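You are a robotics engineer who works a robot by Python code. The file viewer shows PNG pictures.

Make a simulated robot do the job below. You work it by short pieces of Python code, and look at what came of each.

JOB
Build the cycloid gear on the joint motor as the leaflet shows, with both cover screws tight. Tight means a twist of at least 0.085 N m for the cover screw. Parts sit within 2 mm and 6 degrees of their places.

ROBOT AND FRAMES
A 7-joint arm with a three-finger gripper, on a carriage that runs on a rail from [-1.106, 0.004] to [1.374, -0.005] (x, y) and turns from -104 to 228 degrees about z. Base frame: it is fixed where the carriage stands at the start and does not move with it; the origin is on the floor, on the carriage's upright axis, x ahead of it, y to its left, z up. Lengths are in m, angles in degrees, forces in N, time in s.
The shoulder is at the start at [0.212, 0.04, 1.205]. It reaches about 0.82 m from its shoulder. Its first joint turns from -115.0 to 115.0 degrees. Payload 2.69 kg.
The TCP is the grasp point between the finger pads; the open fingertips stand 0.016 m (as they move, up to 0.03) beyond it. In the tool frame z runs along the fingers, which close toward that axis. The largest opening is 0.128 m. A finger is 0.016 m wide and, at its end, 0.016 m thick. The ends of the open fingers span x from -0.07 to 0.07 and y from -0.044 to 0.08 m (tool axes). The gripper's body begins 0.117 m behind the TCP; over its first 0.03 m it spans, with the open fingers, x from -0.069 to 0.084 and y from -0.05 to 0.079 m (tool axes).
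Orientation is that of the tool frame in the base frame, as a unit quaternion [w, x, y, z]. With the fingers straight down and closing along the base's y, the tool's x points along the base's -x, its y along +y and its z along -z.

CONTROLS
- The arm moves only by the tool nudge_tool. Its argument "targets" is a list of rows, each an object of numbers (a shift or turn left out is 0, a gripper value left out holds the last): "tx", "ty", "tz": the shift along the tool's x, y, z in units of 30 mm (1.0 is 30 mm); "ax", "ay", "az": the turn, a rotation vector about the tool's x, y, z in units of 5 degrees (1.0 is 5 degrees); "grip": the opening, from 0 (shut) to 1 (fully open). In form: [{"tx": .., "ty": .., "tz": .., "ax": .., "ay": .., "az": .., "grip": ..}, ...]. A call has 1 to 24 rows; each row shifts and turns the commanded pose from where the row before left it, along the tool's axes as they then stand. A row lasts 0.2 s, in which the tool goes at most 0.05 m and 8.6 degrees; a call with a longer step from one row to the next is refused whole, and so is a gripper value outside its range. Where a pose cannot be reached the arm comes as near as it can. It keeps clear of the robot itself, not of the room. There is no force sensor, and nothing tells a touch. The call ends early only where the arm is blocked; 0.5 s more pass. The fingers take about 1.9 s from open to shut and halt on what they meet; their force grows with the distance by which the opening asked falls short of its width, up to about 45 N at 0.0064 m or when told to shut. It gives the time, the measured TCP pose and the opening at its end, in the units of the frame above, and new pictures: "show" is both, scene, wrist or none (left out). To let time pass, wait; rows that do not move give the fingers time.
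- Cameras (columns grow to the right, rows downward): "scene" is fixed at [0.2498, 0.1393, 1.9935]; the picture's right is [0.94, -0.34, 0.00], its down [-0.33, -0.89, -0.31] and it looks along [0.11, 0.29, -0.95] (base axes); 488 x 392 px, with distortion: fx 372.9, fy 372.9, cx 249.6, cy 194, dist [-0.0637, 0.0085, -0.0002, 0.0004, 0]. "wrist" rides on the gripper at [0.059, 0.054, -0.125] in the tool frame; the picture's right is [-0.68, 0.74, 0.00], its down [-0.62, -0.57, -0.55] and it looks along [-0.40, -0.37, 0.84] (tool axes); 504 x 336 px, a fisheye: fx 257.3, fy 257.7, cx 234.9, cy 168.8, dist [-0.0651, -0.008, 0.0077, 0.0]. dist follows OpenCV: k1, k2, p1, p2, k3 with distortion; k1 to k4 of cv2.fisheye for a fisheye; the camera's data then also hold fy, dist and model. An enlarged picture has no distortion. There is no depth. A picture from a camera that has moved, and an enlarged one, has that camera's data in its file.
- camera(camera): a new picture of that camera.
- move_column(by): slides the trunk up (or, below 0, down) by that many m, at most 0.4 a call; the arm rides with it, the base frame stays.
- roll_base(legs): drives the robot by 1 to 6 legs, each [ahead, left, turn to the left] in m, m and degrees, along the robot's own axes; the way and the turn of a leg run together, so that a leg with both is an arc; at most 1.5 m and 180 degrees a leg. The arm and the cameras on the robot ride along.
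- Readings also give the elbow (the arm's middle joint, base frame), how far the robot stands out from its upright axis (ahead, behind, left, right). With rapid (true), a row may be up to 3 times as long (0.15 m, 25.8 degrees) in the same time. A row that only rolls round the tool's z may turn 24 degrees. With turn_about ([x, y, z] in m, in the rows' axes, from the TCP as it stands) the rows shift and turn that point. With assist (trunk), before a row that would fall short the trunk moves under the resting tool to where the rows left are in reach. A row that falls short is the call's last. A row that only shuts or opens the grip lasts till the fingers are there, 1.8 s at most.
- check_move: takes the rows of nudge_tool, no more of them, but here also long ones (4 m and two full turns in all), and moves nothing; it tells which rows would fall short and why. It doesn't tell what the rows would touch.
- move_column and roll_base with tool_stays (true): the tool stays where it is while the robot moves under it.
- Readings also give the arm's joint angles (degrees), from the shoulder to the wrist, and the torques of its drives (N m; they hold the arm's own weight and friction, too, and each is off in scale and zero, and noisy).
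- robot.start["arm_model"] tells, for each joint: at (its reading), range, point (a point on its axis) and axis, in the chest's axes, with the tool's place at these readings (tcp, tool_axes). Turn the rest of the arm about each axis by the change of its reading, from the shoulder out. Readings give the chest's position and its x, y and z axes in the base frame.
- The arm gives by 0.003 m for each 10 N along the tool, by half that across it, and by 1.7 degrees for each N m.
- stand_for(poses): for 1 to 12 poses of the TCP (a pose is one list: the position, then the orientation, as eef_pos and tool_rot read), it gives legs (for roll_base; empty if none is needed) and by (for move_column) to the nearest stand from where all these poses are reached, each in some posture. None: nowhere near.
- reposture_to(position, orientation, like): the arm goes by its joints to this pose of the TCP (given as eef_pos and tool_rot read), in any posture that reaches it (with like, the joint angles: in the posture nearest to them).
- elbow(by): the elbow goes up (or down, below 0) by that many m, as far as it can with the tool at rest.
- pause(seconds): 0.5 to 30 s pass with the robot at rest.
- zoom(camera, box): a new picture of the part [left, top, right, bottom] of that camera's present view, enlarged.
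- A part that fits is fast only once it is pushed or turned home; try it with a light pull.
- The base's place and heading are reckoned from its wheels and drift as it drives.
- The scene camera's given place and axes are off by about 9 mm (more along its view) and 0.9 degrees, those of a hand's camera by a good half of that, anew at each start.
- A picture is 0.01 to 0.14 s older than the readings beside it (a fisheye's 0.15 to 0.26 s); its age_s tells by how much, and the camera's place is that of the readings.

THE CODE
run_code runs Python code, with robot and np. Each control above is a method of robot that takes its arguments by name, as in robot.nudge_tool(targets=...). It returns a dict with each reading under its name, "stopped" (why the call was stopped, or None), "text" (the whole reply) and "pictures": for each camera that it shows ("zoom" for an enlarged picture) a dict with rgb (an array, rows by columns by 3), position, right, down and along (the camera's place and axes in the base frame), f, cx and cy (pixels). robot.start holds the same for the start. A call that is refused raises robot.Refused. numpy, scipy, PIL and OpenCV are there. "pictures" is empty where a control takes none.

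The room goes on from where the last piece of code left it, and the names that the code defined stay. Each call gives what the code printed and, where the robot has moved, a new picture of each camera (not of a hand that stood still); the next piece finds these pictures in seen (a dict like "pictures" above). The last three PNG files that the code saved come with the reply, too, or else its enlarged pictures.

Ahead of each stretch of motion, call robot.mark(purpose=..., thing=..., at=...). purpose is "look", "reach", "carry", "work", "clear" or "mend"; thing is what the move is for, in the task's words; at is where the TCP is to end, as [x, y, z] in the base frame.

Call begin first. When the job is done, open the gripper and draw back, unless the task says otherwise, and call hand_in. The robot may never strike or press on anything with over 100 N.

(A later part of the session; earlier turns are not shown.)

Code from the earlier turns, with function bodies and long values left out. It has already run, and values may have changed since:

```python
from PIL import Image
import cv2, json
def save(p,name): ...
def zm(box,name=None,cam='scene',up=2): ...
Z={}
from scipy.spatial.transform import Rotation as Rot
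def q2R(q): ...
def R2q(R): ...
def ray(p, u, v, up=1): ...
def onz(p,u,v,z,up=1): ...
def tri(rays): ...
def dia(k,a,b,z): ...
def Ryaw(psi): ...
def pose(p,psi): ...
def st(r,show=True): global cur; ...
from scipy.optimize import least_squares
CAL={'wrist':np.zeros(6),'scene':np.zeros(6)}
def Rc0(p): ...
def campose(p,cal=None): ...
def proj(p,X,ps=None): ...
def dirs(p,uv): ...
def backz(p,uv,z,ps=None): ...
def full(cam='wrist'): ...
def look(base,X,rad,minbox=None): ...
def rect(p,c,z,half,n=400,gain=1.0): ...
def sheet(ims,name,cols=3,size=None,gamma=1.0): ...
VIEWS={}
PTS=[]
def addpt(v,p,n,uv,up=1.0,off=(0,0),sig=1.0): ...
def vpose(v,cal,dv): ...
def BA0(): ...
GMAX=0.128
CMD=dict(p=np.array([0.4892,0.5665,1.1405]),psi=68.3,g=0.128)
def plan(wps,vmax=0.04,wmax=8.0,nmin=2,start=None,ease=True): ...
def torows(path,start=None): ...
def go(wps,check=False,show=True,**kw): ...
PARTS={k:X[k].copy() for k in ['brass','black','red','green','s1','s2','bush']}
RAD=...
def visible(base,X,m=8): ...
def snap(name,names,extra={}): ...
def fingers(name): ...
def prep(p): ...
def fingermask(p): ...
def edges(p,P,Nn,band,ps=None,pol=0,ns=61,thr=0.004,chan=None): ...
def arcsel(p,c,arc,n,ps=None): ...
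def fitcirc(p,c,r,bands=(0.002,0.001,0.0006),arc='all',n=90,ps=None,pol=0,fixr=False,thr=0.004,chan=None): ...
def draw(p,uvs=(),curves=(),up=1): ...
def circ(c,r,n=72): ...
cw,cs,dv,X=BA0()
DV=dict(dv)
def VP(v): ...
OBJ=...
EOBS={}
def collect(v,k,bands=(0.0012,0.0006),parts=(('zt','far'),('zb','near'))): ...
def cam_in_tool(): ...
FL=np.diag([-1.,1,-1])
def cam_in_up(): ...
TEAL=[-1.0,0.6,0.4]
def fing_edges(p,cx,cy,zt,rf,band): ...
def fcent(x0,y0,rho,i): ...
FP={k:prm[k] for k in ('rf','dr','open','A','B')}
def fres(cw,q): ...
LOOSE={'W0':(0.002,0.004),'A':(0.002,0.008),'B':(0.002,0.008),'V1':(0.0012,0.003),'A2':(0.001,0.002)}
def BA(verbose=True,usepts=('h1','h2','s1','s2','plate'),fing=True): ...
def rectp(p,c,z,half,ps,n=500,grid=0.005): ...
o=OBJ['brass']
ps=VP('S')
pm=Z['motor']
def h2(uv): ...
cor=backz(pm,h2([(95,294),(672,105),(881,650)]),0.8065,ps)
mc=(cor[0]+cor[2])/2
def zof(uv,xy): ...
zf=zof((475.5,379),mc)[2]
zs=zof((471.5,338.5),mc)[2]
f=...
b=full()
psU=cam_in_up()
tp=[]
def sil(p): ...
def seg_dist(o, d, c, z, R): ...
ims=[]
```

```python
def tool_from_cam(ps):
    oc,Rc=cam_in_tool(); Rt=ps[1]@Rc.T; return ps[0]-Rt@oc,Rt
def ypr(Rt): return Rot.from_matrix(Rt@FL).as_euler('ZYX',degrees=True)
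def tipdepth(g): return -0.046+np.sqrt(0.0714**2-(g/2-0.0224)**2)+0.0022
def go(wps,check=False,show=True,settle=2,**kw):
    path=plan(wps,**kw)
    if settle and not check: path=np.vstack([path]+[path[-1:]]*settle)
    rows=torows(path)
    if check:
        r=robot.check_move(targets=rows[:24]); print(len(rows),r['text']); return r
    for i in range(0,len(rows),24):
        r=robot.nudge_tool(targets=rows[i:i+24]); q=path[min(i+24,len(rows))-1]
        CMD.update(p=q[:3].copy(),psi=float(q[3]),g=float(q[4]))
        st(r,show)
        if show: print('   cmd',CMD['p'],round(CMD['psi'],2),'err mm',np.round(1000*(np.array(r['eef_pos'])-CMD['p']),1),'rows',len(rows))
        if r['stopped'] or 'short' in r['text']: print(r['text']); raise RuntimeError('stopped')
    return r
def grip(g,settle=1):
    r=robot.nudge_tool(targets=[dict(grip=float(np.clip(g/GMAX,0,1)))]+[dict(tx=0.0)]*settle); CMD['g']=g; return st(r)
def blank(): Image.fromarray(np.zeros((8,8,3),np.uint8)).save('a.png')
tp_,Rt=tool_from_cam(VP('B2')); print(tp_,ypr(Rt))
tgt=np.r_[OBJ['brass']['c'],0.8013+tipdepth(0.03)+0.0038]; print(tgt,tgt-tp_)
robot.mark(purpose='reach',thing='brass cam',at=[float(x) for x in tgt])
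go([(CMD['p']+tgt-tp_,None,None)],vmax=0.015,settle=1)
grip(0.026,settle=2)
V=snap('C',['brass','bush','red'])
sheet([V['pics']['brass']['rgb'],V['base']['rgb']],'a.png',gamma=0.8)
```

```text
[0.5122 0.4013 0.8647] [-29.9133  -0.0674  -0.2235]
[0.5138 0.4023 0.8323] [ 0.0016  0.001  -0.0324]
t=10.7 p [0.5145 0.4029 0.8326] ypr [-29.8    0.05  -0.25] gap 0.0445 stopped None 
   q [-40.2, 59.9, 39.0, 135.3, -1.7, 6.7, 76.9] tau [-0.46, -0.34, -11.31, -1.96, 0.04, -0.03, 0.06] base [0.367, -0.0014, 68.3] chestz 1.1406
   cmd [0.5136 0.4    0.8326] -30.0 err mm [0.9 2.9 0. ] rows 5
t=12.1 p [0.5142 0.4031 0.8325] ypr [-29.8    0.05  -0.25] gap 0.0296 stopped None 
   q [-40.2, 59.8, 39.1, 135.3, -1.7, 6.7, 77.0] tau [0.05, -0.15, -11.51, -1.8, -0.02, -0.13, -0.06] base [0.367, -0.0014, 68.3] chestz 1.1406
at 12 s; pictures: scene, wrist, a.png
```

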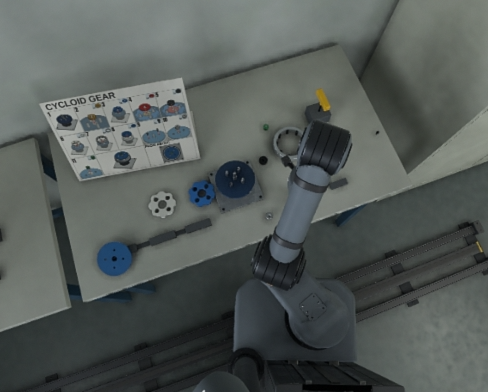

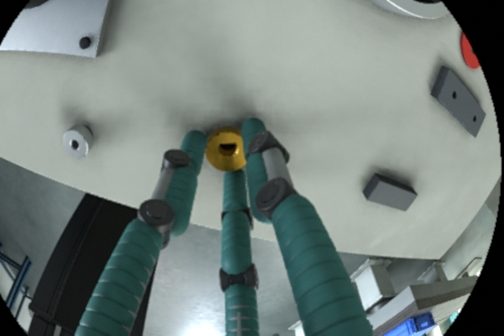

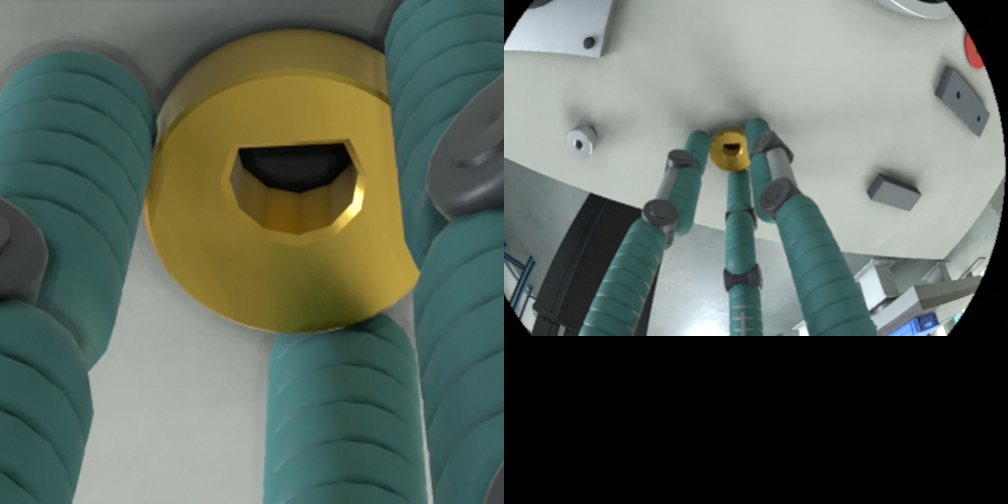

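```python
PARTS['motor']=np.array([0.3375,0.5196,0.90]); RAD['motor']=0.045
robot.mark(purpose='carry',thing='brass cam',at=[0.3375,0.5226,0.93])
w=[((0.512,0.403,0.87),-15,None),((0.47,0.435,0.96),35,None),((0.39,0.49,0.995),90,None),((0.3375,0.521,0.985),128.9,None)]
go(w,check=True,wmax=8.4)
go(w,wmax=8.4)
V=snap('D',['motor','blue','black','white','green','ring'],extra={'held':(np.array(cur['eef_pos'])-[0,0,0.025],0.022)})
print(list(V['pics']))
sheet([V['pics']['motor']['rgb'],V['pics']['held']['rgb']],'a.png',gamma=0.8)
```

```text
20 every row is in reach
t=16.6 p [0.3374 0.5216 0.9847] ypr [128.71   0.1   -0.05] gap 0.0296 stopped None 
   q [-32.7, 7.0, 18.1, 116.0, -14.2, 53.4, -48.8] tau [0.43, 0.04, -11.15, -4.83, 0.09, -0.14, 0.04] base [0.367, -0.0014, 68.3] chestz 1.1406
   cmd [0.3375 0.521  0.985 ] 128.9 err mm [-0.1  0.6 -0.3] rows 22
['motor', 'blue', 'black', 'white', 'green', 'ring', 'held']
at 17 s; pictures: scene, wrist, a.png
```

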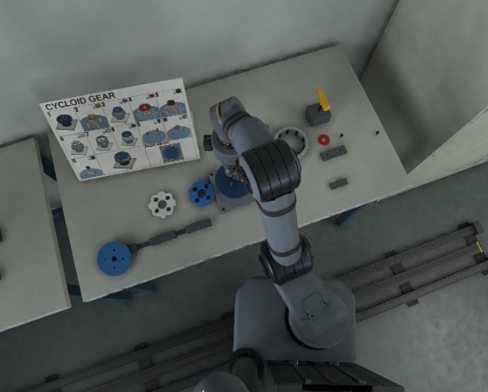

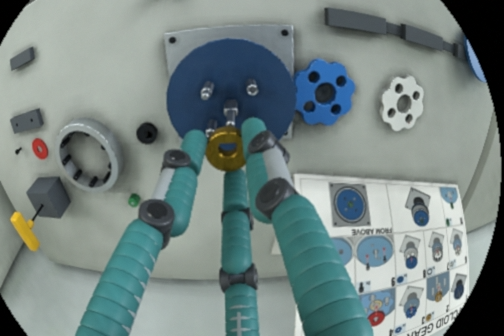

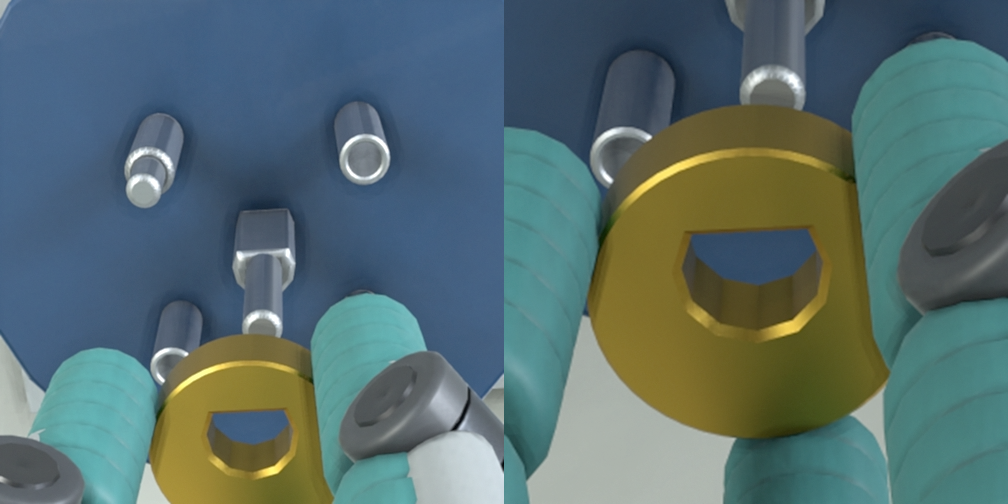

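```python
# generic edge-model fitting.  feature: (kind, geom(P)->(cx,cy,z,r[,z2]), opts)
def f_collect(p,ps,kind,g,band,opt):
    pol=opt.get('pol',0); chan=opt.get('chan'); thr=opt.get('thr',0.004)
    if kind=='arc':
        c=np.array(g[:3]); t=arcsel(p,c,opt.get('arc','far'),opt.get('n',24),ps); U=np.stack([np.cos(t),np.sin(t),0*t],1); P=c+g[3]*U
    elif kind=='side':
        a0=np.arctan2(g[1]-ps[0][1],g[0]-ps[0][0]); dd=np.hypot(g[1]-ps[0][1],g[0]-ps[0][0]); be=np.arcsin(min(0.99,g[3]/dd)); zz=np.linspace(g[2],g[4],opt.get('n',8)); P=[];U=[]
        for sg in opt.get('sides',(1,-1)):
            a=a0+sg*(np.pi/2+be); n=np.array([np.cos(a),np.sin(a),0])
            for z in zz: P.append(np.array([g[0],g[1],z])+g[3]*n); U.append(n)
        P=np.array(P);U=np.array(U)
    elif kind=='curve':  # g=(points Nx3, normals Nx3)
        P,U=g
    uv,off,sg,ok=edges(p,P,U,band,ps,pol=pol,chan=chan,thr=thr)
    if 'mask' in opt: ok&=opt['mask'](p,uv)
    return uv[ok],np.nonzero(ok)[0]
def f_res(p,ps,kind,g,uv,idx):
    if kind=='arc': return np.linalg.norm(backz(p,uv,g[2],ps)[:,:2]-np.array(g[:2]),axis=1)-g[3]
    if kind=='side':
        d=(dirs(p,uv)@ps[1].T)[:,:2]; d/=np.linalg.norm(d,axis=1)[:,None]; w=np.array(g[:2])-ps[0][:2]
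        return abs(d[:,0]*w[1]-d[:,1]*w[0])-g[3]
    if kind=='curve':
        P,U=g[0][idx],g[1][idx]; Q=backz(p,uv,P[:,2],ps); return ((Q-P)*U).sum(1)
def fitmodel(P,free,obs,bands=(0.0012,0.0006,0.0004),prior=None,sig=0.00015,verbose=True):
    """obs: list of (pic, posefn(P), kind, geomfn(P), opt)"""
    P=dict(P); P0=dict(P)
    for band in bands:
        D=[]
        for p,pf,kind,gf,opt in obs:
            uv,idx=f_collect(p,pf(P),kind,gf(P),band*opt.get('bs',1),opt)
            if len(uv)>=3: D.append((p,pf,kind,gf,opt,uv,idx))
        def f(x,sep=False):
            Q=dict(P); Q.update(zip(free,x)); r=[]; cache={}
            for p,pf,kind,gf,opt,uv,idx in D:
                if id(pf) not in cache: cache[id(pf)]=pf(Q)
                r.append(f_res(p,cache[id(pf)],kind,gf(Q),uv,idx)/(sig*opt.get('s',1)*(1 if sep else max(1,band/0.0006))))
            if sep: return r
            r.append([(Q[k]-P0[k])/(prior or {}).get(k,0.02) for k in free]); return np.concatenate(r)
        s=least_squares(f,[P[k] for k in free],loss='cauchy',x_scale=0.001); P.update(zip(free,map(float,s.x)))
    rs=f(s.x,True); sd=np.sqrt(np.diag(np.linalg.pinv(s.jac.T@s.jac)))
    if verbose: print(' '.join('%s=%.2f(%.2f)'%(k,P[k]*1000,e*1000) for k,e in zip(free,sd)),'| med res mm %.3f'%(1000*sig*np.median(abs(np.concatenate(rs)))),'n',sum(map(len,rs)))
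    global LASTFIT; LASTFIT=(P,D,rs); return P
def showfit(name='a.png',size=400,cols=3,gamma=0.8,maxn=6):
    P,D,rs=LASTFIT; pics={}
    for (p,pf,kind,gf,opt,uv,idx),r in zip(D,rs):
        im=pics.setdefault(id(p),p['rgb'].copy())
        for (u,v),e in zip(uv,r): cv2.circle(im,(int(u*16),int(v*16)),20,(255,0,255) if abs(e)<2 else (255,255,0),-1,cv2.LINE_AA,4)
    sheet(list(pics.values())[:maxn],name,cols=cols,size=size,gamma=gamma)
def posefn(ps0,pre=None,pivot=None):
    if pre is None: return lambda P:ps0
    pv=np.array(ps0[0] if pivot is None else pivot)
    def pf(P):
        R=Rot.from_rotvec([P[pre+'a'],P[pre+'b'],P[pre+'c']]).as_matrix()
        return pv+R@(ps0[0]-pv)+[P[pre+'x'],P[pre+'y'],P[pre+'z']],R@ps0[1]
    return pf
def posepar(pre): return {pre+k:0.0 for k in 'xyzabc'}
def poseprior(pre,t=0.0008,r=0.002): return {pre+k:(t if k in'xyz' else r) for k in 'xyzabc'}
M=dict(mx=0.3375,my=0.5196,th=np.radians(-0.3),zf=0.8727,Rp=0.0273,rp=0.00455,hs=0.027,ht=0.038,rt=0.003,hsh=0.0555,rsh=0.0035,Rf=0.0635)
def pinxy(P,a): return P['mx']+P['Rp']*np.cos(np.radians(a)+P['th']),P['my']+P['Rp']*np.sin(np.radians(a)+P['th'])
def pin_obs(p,pf,a,low=0.0,base=True):
    o=[]
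    if base: o.append((p,pf,'arc',lambda P:(*pinxy(P,a),P['zf'],P['rp']),dict(arc=(120,240),n=12,s=2)))
    if low<0.018: o.append((p,pf,'side',lambda P:(*pinxy(P,a),P['zf']+low+0.002,P['rp'],P['zf']+P['hs']-0.002),dict(s=1.5)))
    if a in(45,225): o.append((p,pf,'arc',lambda P:(*pinxy(P,a),P['zf']+P['hs'],P['rp']),dict(arc='far',pol=-1)))
    else: o.append((p,pf,'arc',lambda P:(*pinxy(P,a),P['zf']+P['ht'],P['rt']),dict(arc='far',pol=-1,n=16)))
    return o
def shaft_obs(p,pf,top=True):
    o=[(p,pf,'side',lambda P:(P['mx'],P['my'],P['zf']+P['hsh']-0.012,P['rsh'],P['zf']+P['hsh']-0.001),dict(s=1.5))]
    if top: o.append((p,pf,'arc',lambda P:(P['mx'],P['my'],P['zf']+P['hsh'],P['rsh']),dict(arc='far',pol=-1,n=16)))
    return o
V=VIEWS['D']; b=V['base']
for a in (45,225,315): V['pics']['p%d'%a]=look(b,[*pinxy(M,a),0.89],0.016,minbox=40)
V['pics']['sh']=look(b,[M['mx'],M['my'],0.905],0.018,minbox=40)
ims=[]
for k in ('p45','p225','p315','sh'):
    p=V['pics'][k]; cu=[circ([*pinxy(M,a),z],r_) for a in(45,225,315) for z,r_ in [(M['zf'],M['rp']),(M['zf']+M['hs'],M['rp'])]]+[circ([*pinxy(M,315),M['zf']+M['ht']],M['rt']),circ([M['mx'],M['my'],M['zf']+M['hsh']],M['rsh'])]
    ims.append(draw(p,curves=[proj(p,c,VP('D')) for c in cu]))
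sheet(ims,'a.png',cols=4,size=330)
```

```text
at 17 s; pictures: a.png
```

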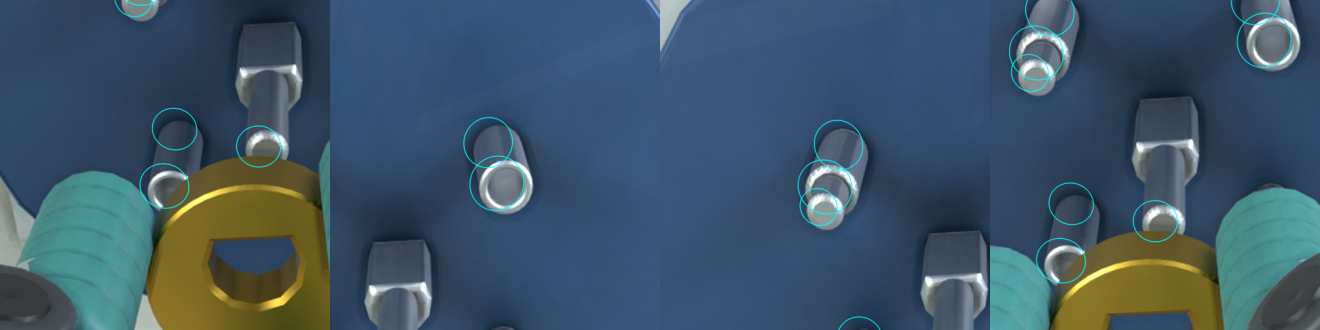

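```python
for k in ('red',): 
    V['pics'][k]=look(b,[*OBJ[k]['c'],0.803],0.03)
DV['D']=np.zeros(6); DV['C']=np.zeros(6)
for it in range(2):
    for k in ['black','green','red','ring']: collect('D',k,bands=(0.002,0.001,0.0006))
    for k in ['bush']: collect('C',k,bands=(0.002,0.001,0.0006))
    BA(it==1)
def motor_obs(V,pf):
    o=[]
    for a in (225,315): o+=pin_obs(V['pics']['p%d'%a],pf,a)
    o+=pin_obs(V['pics']['p45'],pf,45)[:2]
    o+=shaft_obs(V['pics']['sh'],pf,top=False)
    o.append((V['pics']['sh'],pf,'arc',lambda P:(P['mx'],P['my'],P['zf']+P['hsh'],P['rsh']),dict(arc=(115,245),pol=-1,n=12,s=3)))
    return o
pfS=posefn(VP('S'),'s',pivot=[0.34,0.52,0.89]); pfD=posefn(VP('D'))
oS=[]
for a in (45,135,225,315): oS+=[(q[0],q[1],q[2],q[3],dict(q[4],s=q[4].get('s',1)*2)) for q in pin_obs(pm,pfS,a)]
oS+=[(q[0],q[1],q[2],q[3],dict(q[4],s=2)) for q in shaft_obs(pm,pfS)]
P=dict(M,**posepar('s')); P['mx']-=0.001; P['my']+=0.0007; P['sx']=-0.001; P['sy']=0.0007
P=fitmodel(P,['mx','my','th','zf','Rp','rp','hs','ht','rt','hsh','rsh','sx','sy'],motor_obs(V,pfD)+oS,prior=dict(sx=0.0005,sy=0.0005,th=0.05))
showfit(size=330,cols=3)
```

```text
cost 92.8 cw [ 0.0033 -0.0025 -0.0008 -0.0001  0.0058 -0.0037] sd [0.0002 0.0015 0.0022 0.0012 0.0013 0.0009] 
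cs [-0.007   0.0043 -0.0058 -0.0161  0.0043 -0.005 ] {'rf': 7.76, 'dr': 7.72, 'open': -12.54, 'A': -23.03, 'B': -25.9}
black [0.4563 0.5742 0.81   0.8004 0.0147]
brass [0.5138 0.4021 0.8108 0.801  0.0148]
bush [0.4047 0.3815 0.8194 0.8096 0.0117]
green [0.5088 0.6882 0.8155 0.8007 0.0088]
red [0.685  0.5764 0.8037 0.8004 0.0212]
ring [0.5678 0.5357 0.8268 0.8003 0.06  ]
A [0.3 0.5 1.  1.7 8.7 4.6]
A2 [-0.2  0.2  0.  -0.1  0.3  1.4]
B [-1.1 -0.3  0.9  3.9 -4.5  9.5]
B2 [-0.5  0.1  0.6 -0.1  0.1  0. ]
C [-0.5  0.3  0.3 -0.   0.6 -0.4]
D [ 0.3 -0.2 -2.1 -0.1 -0.9 -4.7]
V1 [ 2.5 -0.  -0.4  1.2  2.6  3.5]
W0 [ 4.1 -2.2  1.7  3.9  5.2  2.6]
{'S/ring/zb': 0.29, 'S/bush/zt': 0.36, 'W0/ring/zt': 0.25, 'D/ring/zt': 0.44}
mx=337.10(0.04) my=520.00(0.19) th=-5.37(1.12) zf=874.12(0.59) Rp=27.58(0.05) rp=4.51(0.03) hs=23.72(0.37) ht=35.03(0.55) rt=3.02(0.12) hsh=52.00(0.34) rsh=3.44(0.04) sx=-0.23(0.06) sy=-0.13(0.10) | med res mm 0.011 n 323
at 17 s; pictures: a.png
```

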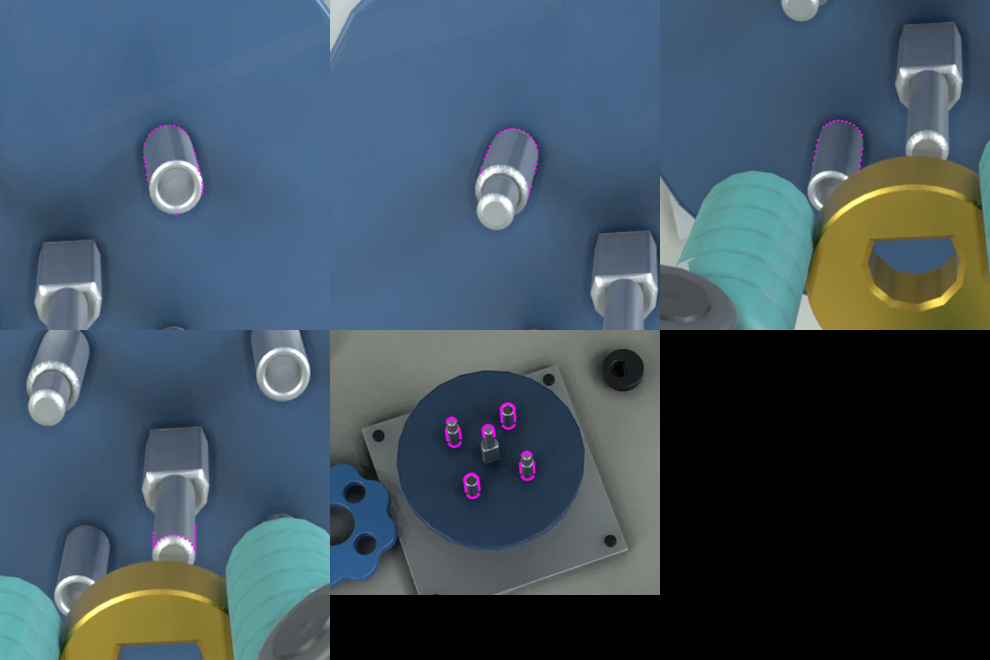

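```python
def fingermask(p):
    if 'fm2' not in p:
        hsv=cv2.cvtColor(p['rgb'],cv2.COLOR_RGB2HSV); m=((hsv[...,0]>78)&(hsv[...,0]<96)&(hsv[...,1]>60)).astype(np.uint8)
        m=cv2.morphologyEx(m,cv2.MORPH_OPEN,np.ones((5,5),np.uint8))
        p['fm2']=cv2.dilate(m,np.ones((9,9),np.uint8))>0
    return p['fm2']
LOOSE['W0']=(0.006,0.008); LOOSE['V1']=(0.002,0.004)
ims=[]
for k in ['black','green','red','ring']:
    p=V['pics'][k]; o=OBJ[k]
    ims.append(draw(p,[EOBS[('D',k,w)][1] for w in('zt','zb') if ('D',k,w) in EOBS],[proj(p,circ([*o['c'],z],o['r']),VP('D')) for z in (o['zt'],o['zb'])]))
sheet(ims,'a.png',cols=4,size=340)
```

```text
at 17 s; pictures: a.png
```

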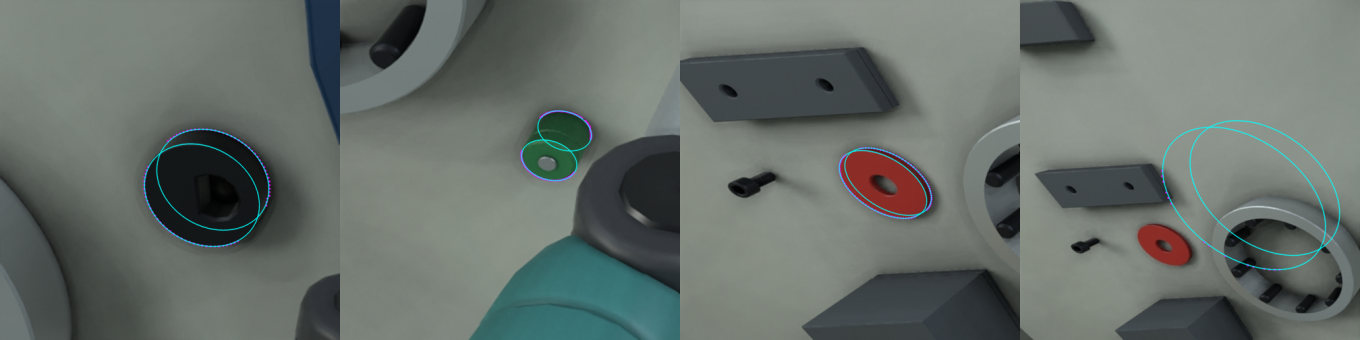

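```python
for w in('zt','zb'): EOBS.pop(('D','ring',w),None)
BA()
M['mx']=0.3371; M['my']=0.520
pfS=posefn(VP('S'),'s',pivot=[0.34,0.52,0.89]); pfD=posefn(VP('D'))
def motor_obs(V,pf):
    o=[]
    for a in (225,315): o+=pin_obs(V['pics']['p%d'%a],pf,a)
    o+=pin_obs(V['pics']['p45'],pf,45)[:2]
    o+=shaft_obs(V['pics']['sh'],pf,top=False)
    return o
oS=[]
for a in (45,135,225,315): oS+=[(q[0],q[1],q[2],q[3],dict(q[4],s=q[4].get('s',1)*2)) for q in pin_obs(pm,pfS,a)]
oS+=[(q[0],q[1],q[2],q[3],dict(q[4],s=2)) for q in shaft_obs(pm,pfS)]
P=dict(M,**posepar('s')); P.update(zf=0.874,hs=0.0255,ht=0.0365,hsh=0.054,Rp=0.0275)
P=fitmodel(P,['mx','my','th','zf','Rp','rp','hs','ht','rt','hsh','rsh','sx','sy'],motor_obs(V,pfD)+oS,prior=dict(sx=0.0005,sy=0.0005,th=0.05))
showfit(size=330,cols=4,maxn=4)
sb=full('scene'); q=look(sb,[0.56,0.58,0.82],0.085); Image.fromarray(q['rgb']).save('b.png')
```

```text
cost 74.7 cw [ 0.0031 -0.0025 -0.0007  0.0004  0.0073 -0.0033] sd [0.0002 0.0015 0.0022 0.0012 0.0014 0.0009] 
cs [-0.0052  0.007  -0.0076 -0.014   0.0028 -0.0054] {'rf': 7.77, 'dr': 7.76, 'open': -12.8, 'A': -23.32, 'B': -26.2}
black [0.4563 0.5744 0.8098 0.8    0.0147]
brass [0.5141 0.402  0.81   0.8003 0.0148]
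bush [0.4047 0.3812 0.8185 0.8086 0.0117]
green [0.5088 0.6887 0.8151 0.8002 0.0088]
red [0.6853 0.5767 0.8035 0.8001 0.0213]
ring [0.5681 0.536  0.8255 0.7997 0.0602]
A [0.4 0.3 1.  1.7 9.  4.8]
A2 [-0.1  0.1 -0.1 -0.1  0.2  1.6]
B [-0.9 -0.4  0.6  4.2 -4.1  9.8]
B2 [-0.3  0.   0.3 -0.2  0.2  0.3]
C [-0.3  0.3  0.1  0.1  0.3 -0.3]
D [ 0.4 -0.3 -0.6 -1.3 -0.5 -3.6]
V1 [ 2.7 -0.4  0.1  1.6  2.2  3.7]
W0 [ 4.2 -2.1  2.4  1.1  4.1  3.9]
{'S/ring/zb': 0.31, 'S/bush/zt': 0.31}
mx=336.97(0.03) my=519.66(0.17) th=-4.65(1.00) zf=875.16(0.52) Rp=27.58(0.05) rp=4.51(0.03) hs=23.97(0.29) ht=34.94(0.36) rt=3.00(0.08) hsh=52.51(0.40) rsh=3.38(0.05) sx=-0.10(0.05) sy=0.24(0.06) | med res mm 0.014 n 361
at 17 s; pictures: a.png, b.png
```

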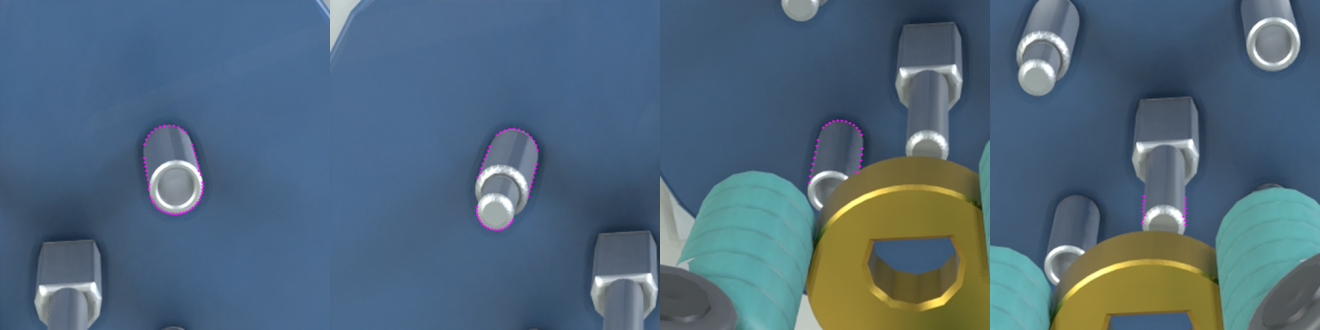

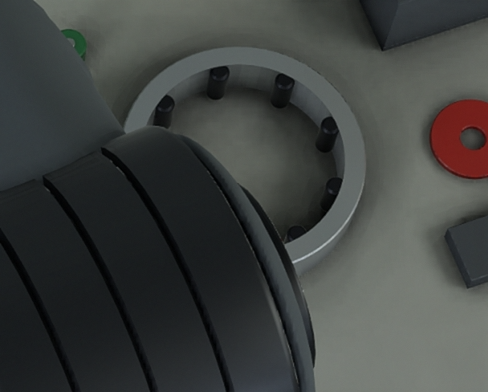

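```python
M.update({k:P[k] for k in M})
def poly_curve(verts,z,n=5,skip=()):
    Pp=[];U=[]
    for i in range(len(verts)):
        if i in skip: continue
        a,b_=verts[i],verts[(i+1)%len(verts)]; t=(b_-a)/np.linalg.norm(b_-a); m=n if np.linalg.norm(b_-a)<0.006 else 3*n
        for s in np.linspace(0.15,0.85,m): Pp.append([*(a+s*(b_-a)),z]); U.append([t[1],-t[0],0])
    return np.array(Pp),np.array(U)
DA=np.radians([51.2,85,116.5,148.5,180,211.5,243.5,275,308.8])
def Dverts(P): return np.array([P['hx'],P['hy']])+P['rD']*np.stack([np.cos(DA+P['ph']),np.sin(DA+P['ph'])],1)
def cam_obs(p,pf,flatdir=1):
    c=lambda P:(P['hx']-flatdir*P['e']*np.cos(P['ph']),P['hy']-flatdir*P['e']*np.sin(P['ph']))
    return [(p,pf,'arc',lambda P:(*c(P),P['zt'],P['r']),dict(arc='far',n=50)),
            (p,pf,'arc',lambda P:(*c(P),P['zt']-P['h'],P['r']),dict(arc='near',n=50)),
            (p,pf,'curve',lambda P:poly_curve(Dverts(P),P['zt']+P['ch']),dict(bs=0.6))]
pfU=posefn(cam_in_up())
H=dict(hx=0.003*np.cos(np.radians(141)),hy=0.003*np.sin(np.radians(141)),ph=np.radians(141),e=0.003,zt=-0.0225,h=0.0097,r=0.01475,rD=0.0071,ch=0.0003)
for v,k in (('C','brass'),('D','held')):
    Hh=fitmodel(H,['hx','hy','ph','zt','e','rD'],cam_obs(VIEWS[v]['pics'][k],pfU),prior=dict(ph=0.1,e=0.0002,rD=0.0002),bands=(0.0012,0.0007,0.0005)); print(np.degrees(Hh['ph']))
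showfit(size=600)
```

```text
Traceback (most recent call last):
  File "code34", line 20, in <module>
    Hh=fitmodel(H,['hx','hy','ph','zt','e','rD'],cam_obs(VIEWS[v]['pics'][k],pfU),prior=dict(ph=0.1,e=0.0002,rD=0.0002),bands=(0.0012,0.0007,0.0005)); print(np.degrees(Hh['ph']))
  File "code30", line 40, in fitmodel
    s=least_squares(f,[P[k] for k in free],loss='cauchy',x_scale=0.001); P.update(zip(free,map(float,s.x)))
  File "code30", line 37, in f
    r.append(f_res(p,cache[id(pf)],kind,gf(Q),uv,idx)/(sig*opt.get('s',1)*(1 if sep else max(1,band/0.0006))))
             ~~~~~^^^^^^^^^^^^^^^^^^^^^^^^^^^^^^^^^^^
  File "code30", line 24, in f_res
    P,U=g[0][idx],g[1][idx]; Q=backz(p,uv,P[:,2],ps); return ((Q-P)*U).sum(1)
        ~~~~^^^^^
IndexError: index 45 is out of bounds for axis 0 with size 45
at 17 s; pictures: none, as the robot has not moved
```

```python
def poly_curve(verts,z,ns):
    Pp=[];U=[]
    for i in range(len(verts)):
        a,b_=verts[i],verts[(i+1)%len(verts)]; t=(b_-a)/np.linalg.norm(b_-a)
        for s in np.linspace(0.15,0.85,ns[i]): Pp.append([*(a+s*(b_-a)),z]); U.append([t[1],-t[0],0])
    return np.array(Pp),np.array(U)
def cam_obs(p,pf,flatdir=1):
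    c=lambda P:(P['hx']-flatdir*P['e']*np.cos(P['ph']),P['hy']-flatdir*P['e']*np.sin(P['ph']))
    return [(p,pf,'arc',lambda P:(*c(P),P['zt'],P['r']),dict(arc='far',n=50)),
            (p,pf,'arc',lambda P:(*c(P),P['zt']-P['h'],P['r']),dict(arc='near',n=50)),
            (p,pf,'curve',lambda P:poly_curve(Dverts(P),P['zt']+P['ch'],[5]*8+[16]),dict(bs=0.6))]
for v,k in (('C','brass'),('D','held')):
    Hh=fitmodel(H,['hx','hy','ph','zt','e','rD'],cam_obs(VIEWS[v]['pics'][k],pfU),prior=dict(ph=0.1,e=0.0002,rD=0.0002),bands=(0.0012,0.0007,0.0005)); print(np.degrees(Hh['ph']))
showfit(size=600)
tp_,Rt=tool_from_cam(VP('C')); print('C tool',tp_,'cam top in U from table',OBJ['brass']['zt']-tp_[2])
```

```text
hx=-1.94(0.11) hy=1.72(0.12) ph=2445.38(13.61) zt=-22.50(0.29) e=3.29(0.05) rD=6.20(0.03) | med res mm 0.052 n 117
140.10980335467272
hx=-2.09(0.09) hy=1.85(0.10) ph=2437.43(12.52) zt=-22.21(0.22) e=3.36(0.04) rD=6.21(0.03) | med res mm 0.036 n 115
139.65447527423092
C tool [0.5141 0.4032 0.8329] cam top in U from table -0.022974662522074363
at 17 s; pictures: a.png
```

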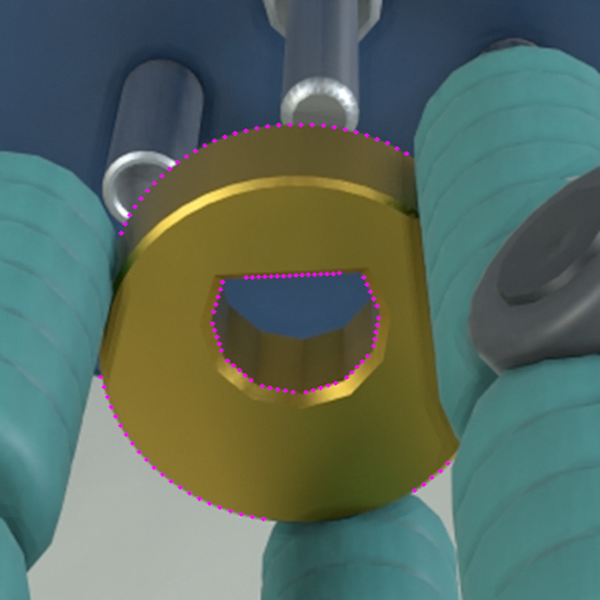

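```python
def Dverts(P):
    a=P['fa']; A=np.linspace(a,2*np.pi-a,9)
    return np.array([P['hx'],P['hy']])+P['rD']*np.stack([np.cos(A+P['ph']),np.sin(A+P['ph'])],1)
H.update(ch=-0.0004,rD=0.0063,fa=np.radians(53))
for v,k in (('C','brass'),('D','held')):
    Hh=fitmodel(H,['hx','hy','ph','zt','e','rD','fa'],cam_obs(VIEWS[v]['pics'][k],pfU),prior=dict(ph=0.1,e=0.0002,rD=0.0002,fa=0.05),bands=(0.0012,0.0007,0.0005)); print(np.degrees(Hh['ph']),np.degrees(Hh['fa']),'cam centre',Hh['hx']-Hh['e']*np.cos(Hh['ph']),Hh['hy']-Hh['e']*np.sin(Hh['ph']))
HB=dict(Hh)
def relpose(ps):   # U frame -> base
    tp_,Rt=tool_from_cam(ps); return tp_,Rt@FL
tp_,RU=relpose(VP('D')); print('tool',tp_,ypr(RU@FL))
hole=tp_+RU@[HB['hx'],HB['hy'],HB['zt']-HB['h']]; n=RU@[np.cos(HB['ph']),np.sin(HB['ph']),0]
print('hole bottom',hole,'flat',np.degrees(np.arctan2(n[1],n[0])),'shaft',M['mx'],M['my'],np.degrees(M['th'])-90)
sheet([rectp(V['pics']['sh'],[M['mx'],M['my']],z,0.01,VP('D'),n=400,grid=0.002) for z in (M['zf'],M['zf']+0.024,M['zf']+M['hsh'])],'a.png')
```

```text
hx=-1.73(0.11) hy=1.51(0.12) ph=2452.37(12.13) zt=-22.51(0.29) e=3.00(0.06) rD=6.28(0.03) fa=933.23(12.82) | med res mm 0.024 n 117
140.51049158673766 53.470052203120375 cam centre 0.0005816136081355778 -0.00039626304468121077
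hx=-1.87(0.09) hy=1.63(0.09) ph=2444.26(11.41) zt=-22.22(0.22) e=3.05(0.05) rD=6.29(0.03) fa=925.52(13.02) | med res mm 0.023 n 115
140.04557824098035 53.02839144873453 cam centre 0.0004749643390362804 -0.0003294494468622806
tool [0.3387 0.523  0.9851] [128.5771  -0.0818  -0.0124]
hole bottom [0.3385 0.5206 0.9531] flat -91.37737852324233 shaft 0.3369720824230492 0.5196553569831601 -90.26642144953672
at 17 s; pictures: a.png
```

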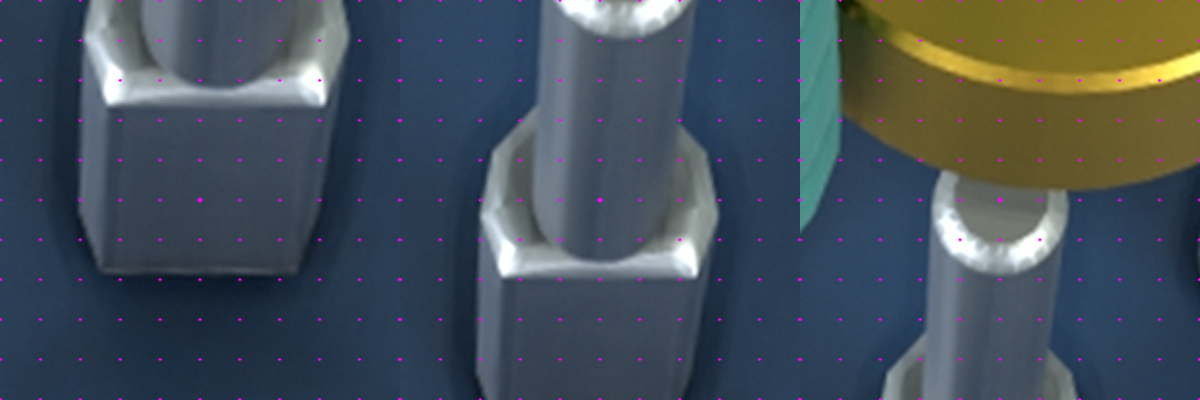

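```python
dz=(0.8999+0.0025+0.0322)-tp_[2]
d=np.array([M['mx']-hole[0],M['my']-0.0006-hole[1],0])
go([(CMD['p']+d+[0,0,-0.015],CMD['psi']+1.1,None),(CMD['p']+d+[0,0,dz],None,None)],vmax=0.012)
def msnap(name,pins=(225,315),held=0.024,zc=0.888):
    ex={'p%d'%a:([*pinxy(M,a),zc],0.018) for a in pins}; ex['sh']=([M['mx'],M['my'],zc+0.003],0.02)
    if held: ex['held']=(np.array(cur['eef_pos'])-[0,0,0.025],held)
    return snap(name,[],extra=ex)
V=msnap('E')
sheet([V['pics'][k]['rgb'] for k in V['pics']],'a.png',cols=4,size=340,gamma=0.8)
```

```text
t=18.4 p [0.3363 0.521  0.9336] ypr [129.59   0.1   -0.05] gap 0.0296 stopped None 
   q [-33.2, 7.5, 24.9, 120.7, -10.3, 39.9, -45.9] tau [-0.06, -0.26, -11.47, -4.0, -0.01, -0.08, 0.01] base [0.367, -0.0014, 68.3] chestz 1.1406
   cmd [0.3359 0.5195 0.9345] 130.0 err mm [ 0.4  1.5 -0.9] rows 8
at 18 s; pictures: scene, wrist, a.png
```

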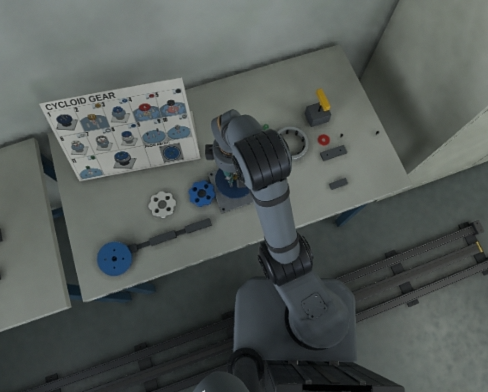

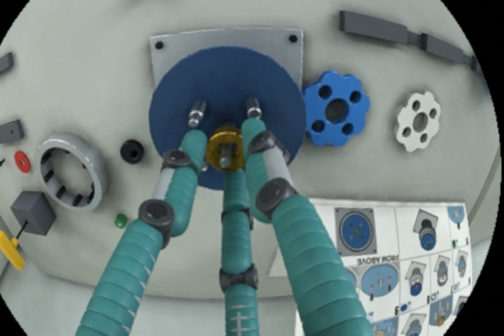

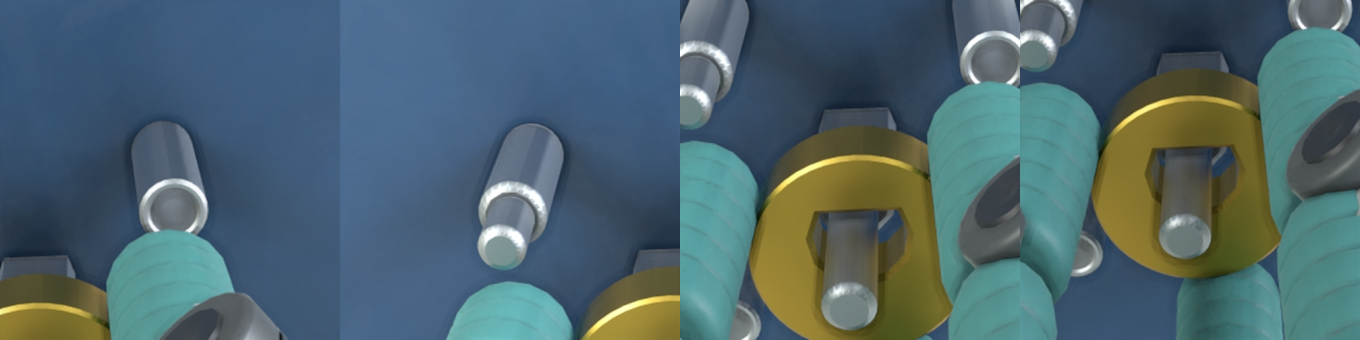

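```python
def static_obs(V,pf,names,s=2):
    o=[]
    for k in names:
        ob=OBJ[k]
        if k not in V['pics']:
            if not visible(V['base'],[*ob['c'],ob['zt']]): continue
            V['pics'][k]=look(V['base'],[*ob['c'],ob['zt']],RAD[k])
        for w,arc in (('zt','far'),('zb','near')):
            o.append((V['pics'][k],pf,'arc',(lambda P,ob=ob,w=w:(*ob['c'],ob[w],ob['r'])),dict(arc=arc,s=s,bs=1.5)))
    return o
def shaft_top(p,pf): return [(p,pf,'arc',lambda P:(P['mx'],P['my'],P['zf']+P['hsh'],P['rsh']),dict(arc=(-75,75),pol=-1,n=16,chan=[0,0,1]))]
DV['E']=np.zeros(6); tpE,_=relpose(VP('E')); pfE=posefn(VP('E'),'e',pivot=tpE)
oE=pin_obs(V['pics']['p225'],pfE,225)+pin_obs(V['pics']['p315'],pfE,315)+shaft_top(V['pics']['held'],pfE)+static_obs(V,pfE,['black','green','red'])
P=dict(M,**posepar('e'),**posepar('s'))
P=fitmodel(P,list(posepar('e')),oE,prior=poseprior('e',0.001,0.003),bands=(0.0015,0.001,0.0006))
P=fitmodel(P,['mx','my','th','zf','Rp','rp','hs','ht','rt','hsh','rsh','sx','sy']+list(posepar('e')),oE+motor_obs(VIEWS['D'],pfD)+oS,prior=dict(poseprior('e',0.001,0.003),sx=0.0005,sy=0.0005,th=0.05),bands=(0.0006,0.0004))
showfit(size=300,cols=4,maxn=4)
Hh=fitmodel(HB,['hx','hy','ph','zt'],cam_obs(V['pics']['held'],pfU),prior=dict(ph=0.1),bands=(0.0007,0.0005))
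def report(ps,Hh,Mm):
    tp_,RU=relpose(ps); hole=tp_+RU@[Hh['hx'],Hh['hy'],Hh['zt']-Hh['h']]; n=RU@[np.cos(Hh['ph']),np.sin(Hh['ph']),0]
    d=np.array([Mm['mx']-hole[0],Mm['my']-hole[1],0]); da=(np.degrees(Mm['th'])-90-np.degrees(np.arctan2(n[1],n[0]))+180)%360-180
    print('tool',tp_,ypr(RU@FL),'need mm',d*1000,'deg',da,'bottom over flange',1000*(hole[2]-Mm['zf'])); return d,da,hole
d,da,hole=report(pfE(P),Hh,P)
```

```text
ex=0.46(0.03) ey=-0.76(0.08) ez=0.37(0.16) ea=-2.46(0.43) eb=4.31(0.35) ec=2.37(0.28) | med res mm 0.038 n 236
mx=336.97(0.03) my=519.67(0.15) th=-4.89(0.94) zf=875.12(0.45) Rp=27.59(0.04) rp=4.51(0.02) hs=23.97(0.25) ht=34.96(0.29) rt=3.00(0.06) hsh=51.95(0.23) rsh=3.41(0.04) sx=-0.08(0.04) sy=0.16(0.05) ex=0.45(0.04) ey=-0.78(0.09) ez=-0.00(0.24) ea=-1.39(0.59) eb=3.61(0.48) ec=2.19(0.30) | med res mm 0.016 n 596
hx=-2.01(0.09) hy=1.79(0.10) ph=2438.28(15.36) zt=-21.81(0.25) | med res mm 0.044 n 107
tool [0.336  0.5209 0.9344] [129.7793  -0.1831   0.1071] need mm [1.1756 1.4186 0.    ] deg 0.23702819111508688 bottom over flange 27.781715380213235
at 18 s; pictures: a.png
```

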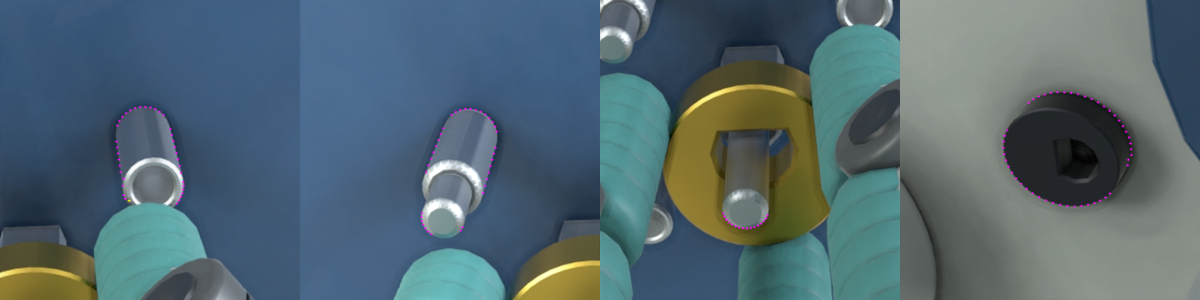

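```python
M.update({k:P[k] for k in M})
def locate(name,obsfn,statics=('black','green','red'),verbose=True,bands=(0.002,0.001,0.0006,0.0004),tp=0.001):
    V=VIEWS[name]; DV[name]=np.zeros(6); t0,_=relpose(VP(name)); pf=posefn(VP(name),'e',pivot=t0)
    P=fitmodel(dict(M,**posepar('e')),list(posepar('e')),obsfn(V,pf)+static_obs(V,pf,statics),prior=poseprior('e',tp,0.003),bands=bands,verbose=verbose)
    V['ps']=pf(P); return V['ps']
obs1=lambda V,pf:pin_obs(V['pics']['p225'],pf,225)+pin_obs(V['pics']['p315'],pf,315)+shaft_top(V['pics']['held'],pf)
go([(CMD['p']+[0.0012,0.0012,-0.002],CMD['psi']+0.3,None)],nmin=2)
V=msnap('E2'); ps=locate('E2',obs1)
Hh=fitmodel(HB,['hx','hy','ph','zt'],cam_obs(V['pics']['held'],pfU),prior=dict(ph=0.1),bands=(0.0007,0.0005))
d,da,hole=report(ps,Hh,M); blank()
```

```text
t=19.3 p [0.3371 0.5217 0.9334] ypr [130.2    0.1   -0.05] gap 0.0296 stopped None 
   q [-33.0, 7.4, 25.2, 120.5, -10.3, 39.8, -46.5] tau [-0.04, -0.29, -11.95, -4.34, -0.08, -0.15, -0.01] base [0.367, -0.0014, 68.3] chestz 1.1406
   cmd [0.3371 0.5207 0.9325] 130.3 err mm [-0.   1.   0.9] rows 4
ex=-0.57(0.03) ey=0.07(0.07) ez=-0.77(0.14) ea=0.36(0.37) eb=3.26(0.31) ec=3.24(0.26) | med res mm 0.028 n 238
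hx=-1.95(0.10) hy=1.67(0.10) ph=2441.90(15.63) zt=-22.09(0.25) | med res mm 0.042 n 105
tool [0.3375 0.522  0.9324] [130.2882  -0.1547   0.1586] need mm [-0.3543  0.1969  0.    ] deg -0.47958744245886464 bottom over flange 25.515848830606757
at 19 s; pictures: scene, wrist, a.png
```

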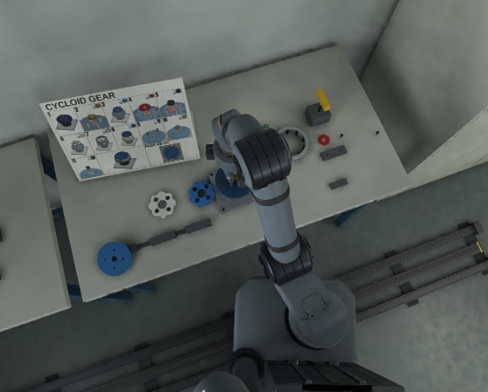

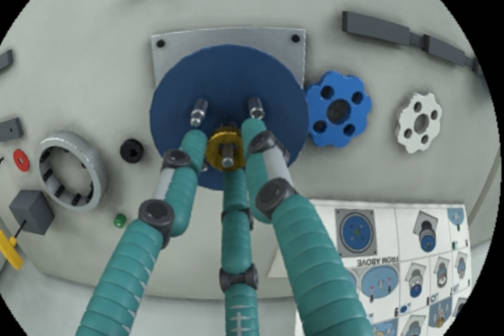

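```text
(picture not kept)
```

```python
go([(CMD['p']+[-0.00025,0.0001,-0.0043],CMD['psi']-0.3,None)],vmax=0.002)
V=msnap('E3'); ps=locate('E3',obs1)
Hh=fitmodel(HB,['hx','hy','ph','zt'],cam_obs(V['pics']['held'],pfU),prior=dict(ph=0.1),bands=(0.001,0.0007,0.0005))
d,da,hole=report(ps,Hh,M); sheet([V['pics']['held']['rgb']],'a.png',gamma=0.8)
```

```text
t=20.6 p [0.3365 0.5222 0.9301] ypr [130.2    0.15   0.06] gap 0.0296 stopped None 
   q [-32.9, 7.4, 25.7, 120.6, -9.8, 39.1, -46.6] tau [-0.07, -0.24, -10.95, -3.72, -0.08, -0.23, 0.03] base [0.367, -0.0014, 68.3] chestz 1.1406
   cmd [0.3369 0.5208 0.9282] 130.0 err mm [-0.4  1.4  1.9] rows 6
ex=0.08(0.03) ey=0.36(0.08) ez=-0.30(0.13) ea=0.10(0.36) eb=2.98(0.31) ec=1.32(0.26) | med res mm 0.025 n 231
hx=-1.98(0.09) hy=1.74(0.10) ph=2443.56(14.45) zt=-21.91(0.25) | med res mm 0.041 n 103
tool [0.3373 0.5218 0.9293] [130.3029  -0.2079   0.2812] need mm [-0.1164  0.5335  0.    ] deg -0.5895891603481687 bottom over flange 22.622423969628326
at 21 s; pictures: scene, wrist, a.png
```

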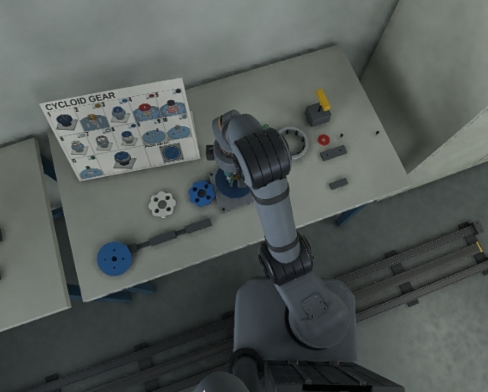

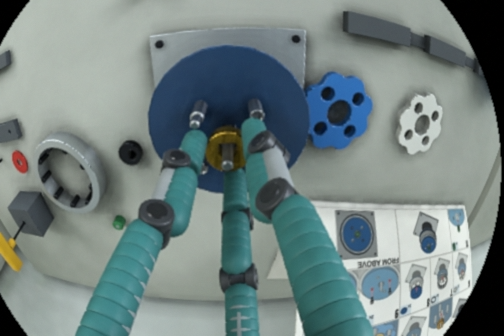

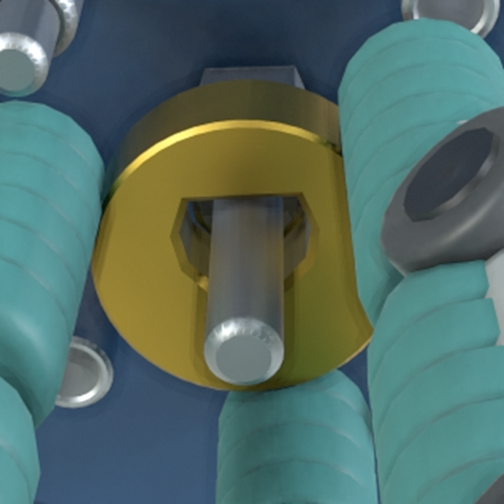

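```python
robot.mark(purpose='clear',thing='brass cam',at=[0.337,0.522,0.96])
grip(0.034,settle=2)
V=msnap('E4'); sheet([V['pics']['sh']['rgb']],'a.png',gamma=0.8)
```

```text
t=21.6 p [0.3369 0.5225 0.9303] ypr [130.2   -0.16   0.2 ] gap 0.0336 stopped None 
   q [-32.8, 7.4, 25.7, 120.6, -9.7, 39.1, -46.9] tau [-0.44, -0.34, -10.57, -3.67, 0.05, -0.02, 0.0] base [0.367, -0.0014, 68.3] chestz 1.1406
at 22 s; pictures: scene, wrist, a.png
```

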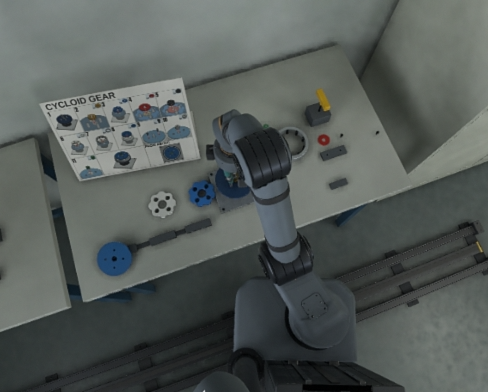

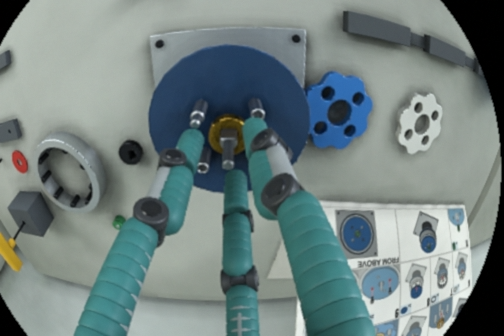

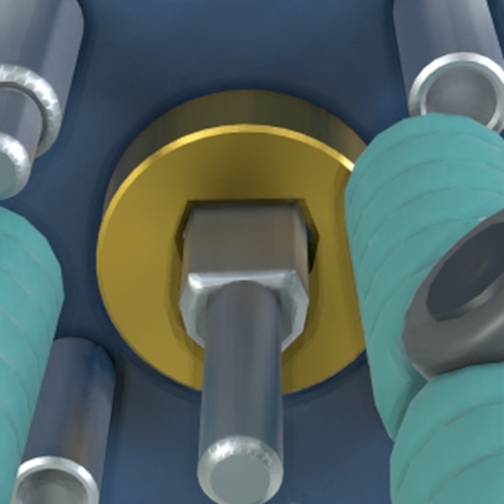

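```python
obs2=lambda V,pf:pin_obs(V['pics']['p225'],pf,225)+pin_obs(V['pics']['p315'],pf,315)+shaft_top(V['pics']['sh'],pf)
ps=locate('E4',obs2); pf=posefn(ps)
Q=fitmodel(dict(x=M['mx'],y=M['my']+0.003,zt=M['zf']+0.01,h=0.0097,r=0.01475),['x','y','zt'],cam_obs.__defaults__ and [(V['pics']['sh'],pf,'arc',lambda P:(P['x'],P['y'],P['zt'],P['r']),dict(arc='far',n=50)),(V['pics']['sh'],pf,'arc',lambda P:(P['x'],P['y'],P['zt']-P['h'],P['r']),dict(arc='near',n=50))])
print('cam bottom over flange mm',1000*(Q['zt']-Q['h']-M['zf']),'offset',1000*(Q['x']-M['mx']),1000*(Q['y']-M['my']))
PARTS['blue']=backz(Z['discs'],h2([(779,297)]),0.81,VP('S'))[0]; PARTS['white']=backz(Z['discs'],h2([(229,450)]),0.81,VP('S'))[0]; print(PARTS['blue'],PARTS['white'])
V['pics']['blue']=look(V['base'],PARTS['blue'],0.055)
sheet([rectp(VIEWS['D']['pics']['blue'],PARTS['blue'],0.81,0.06,VP('D'),n=600,grid=0.01),rectp(Z['discs'],PARTS['blue'],0.81,0.06,VP('S'),n=600,grid=0.01)],'a.png',gamma=0.8)
```

```text
ex=-0.74(0.03) ey=-1.80(0.08) ez=0.35(0.16) ea=-0.75(0.45) eb=3.93(0.35) ec=1.73(0.27) | med res mm 0.021 n 210
x=336.83(0.04) y=521.85(0.10) zt=886.13(0.23) | med res mm 0.033 n 73
cam bottom over flange mm 1.3089694481689396 offset -0.1385782465607166 2.171858238312896
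[0.2213 0.5313 0.81  ] [0.0861 0.5392 0.81  ]
at 22 s; pictures: a.png
```

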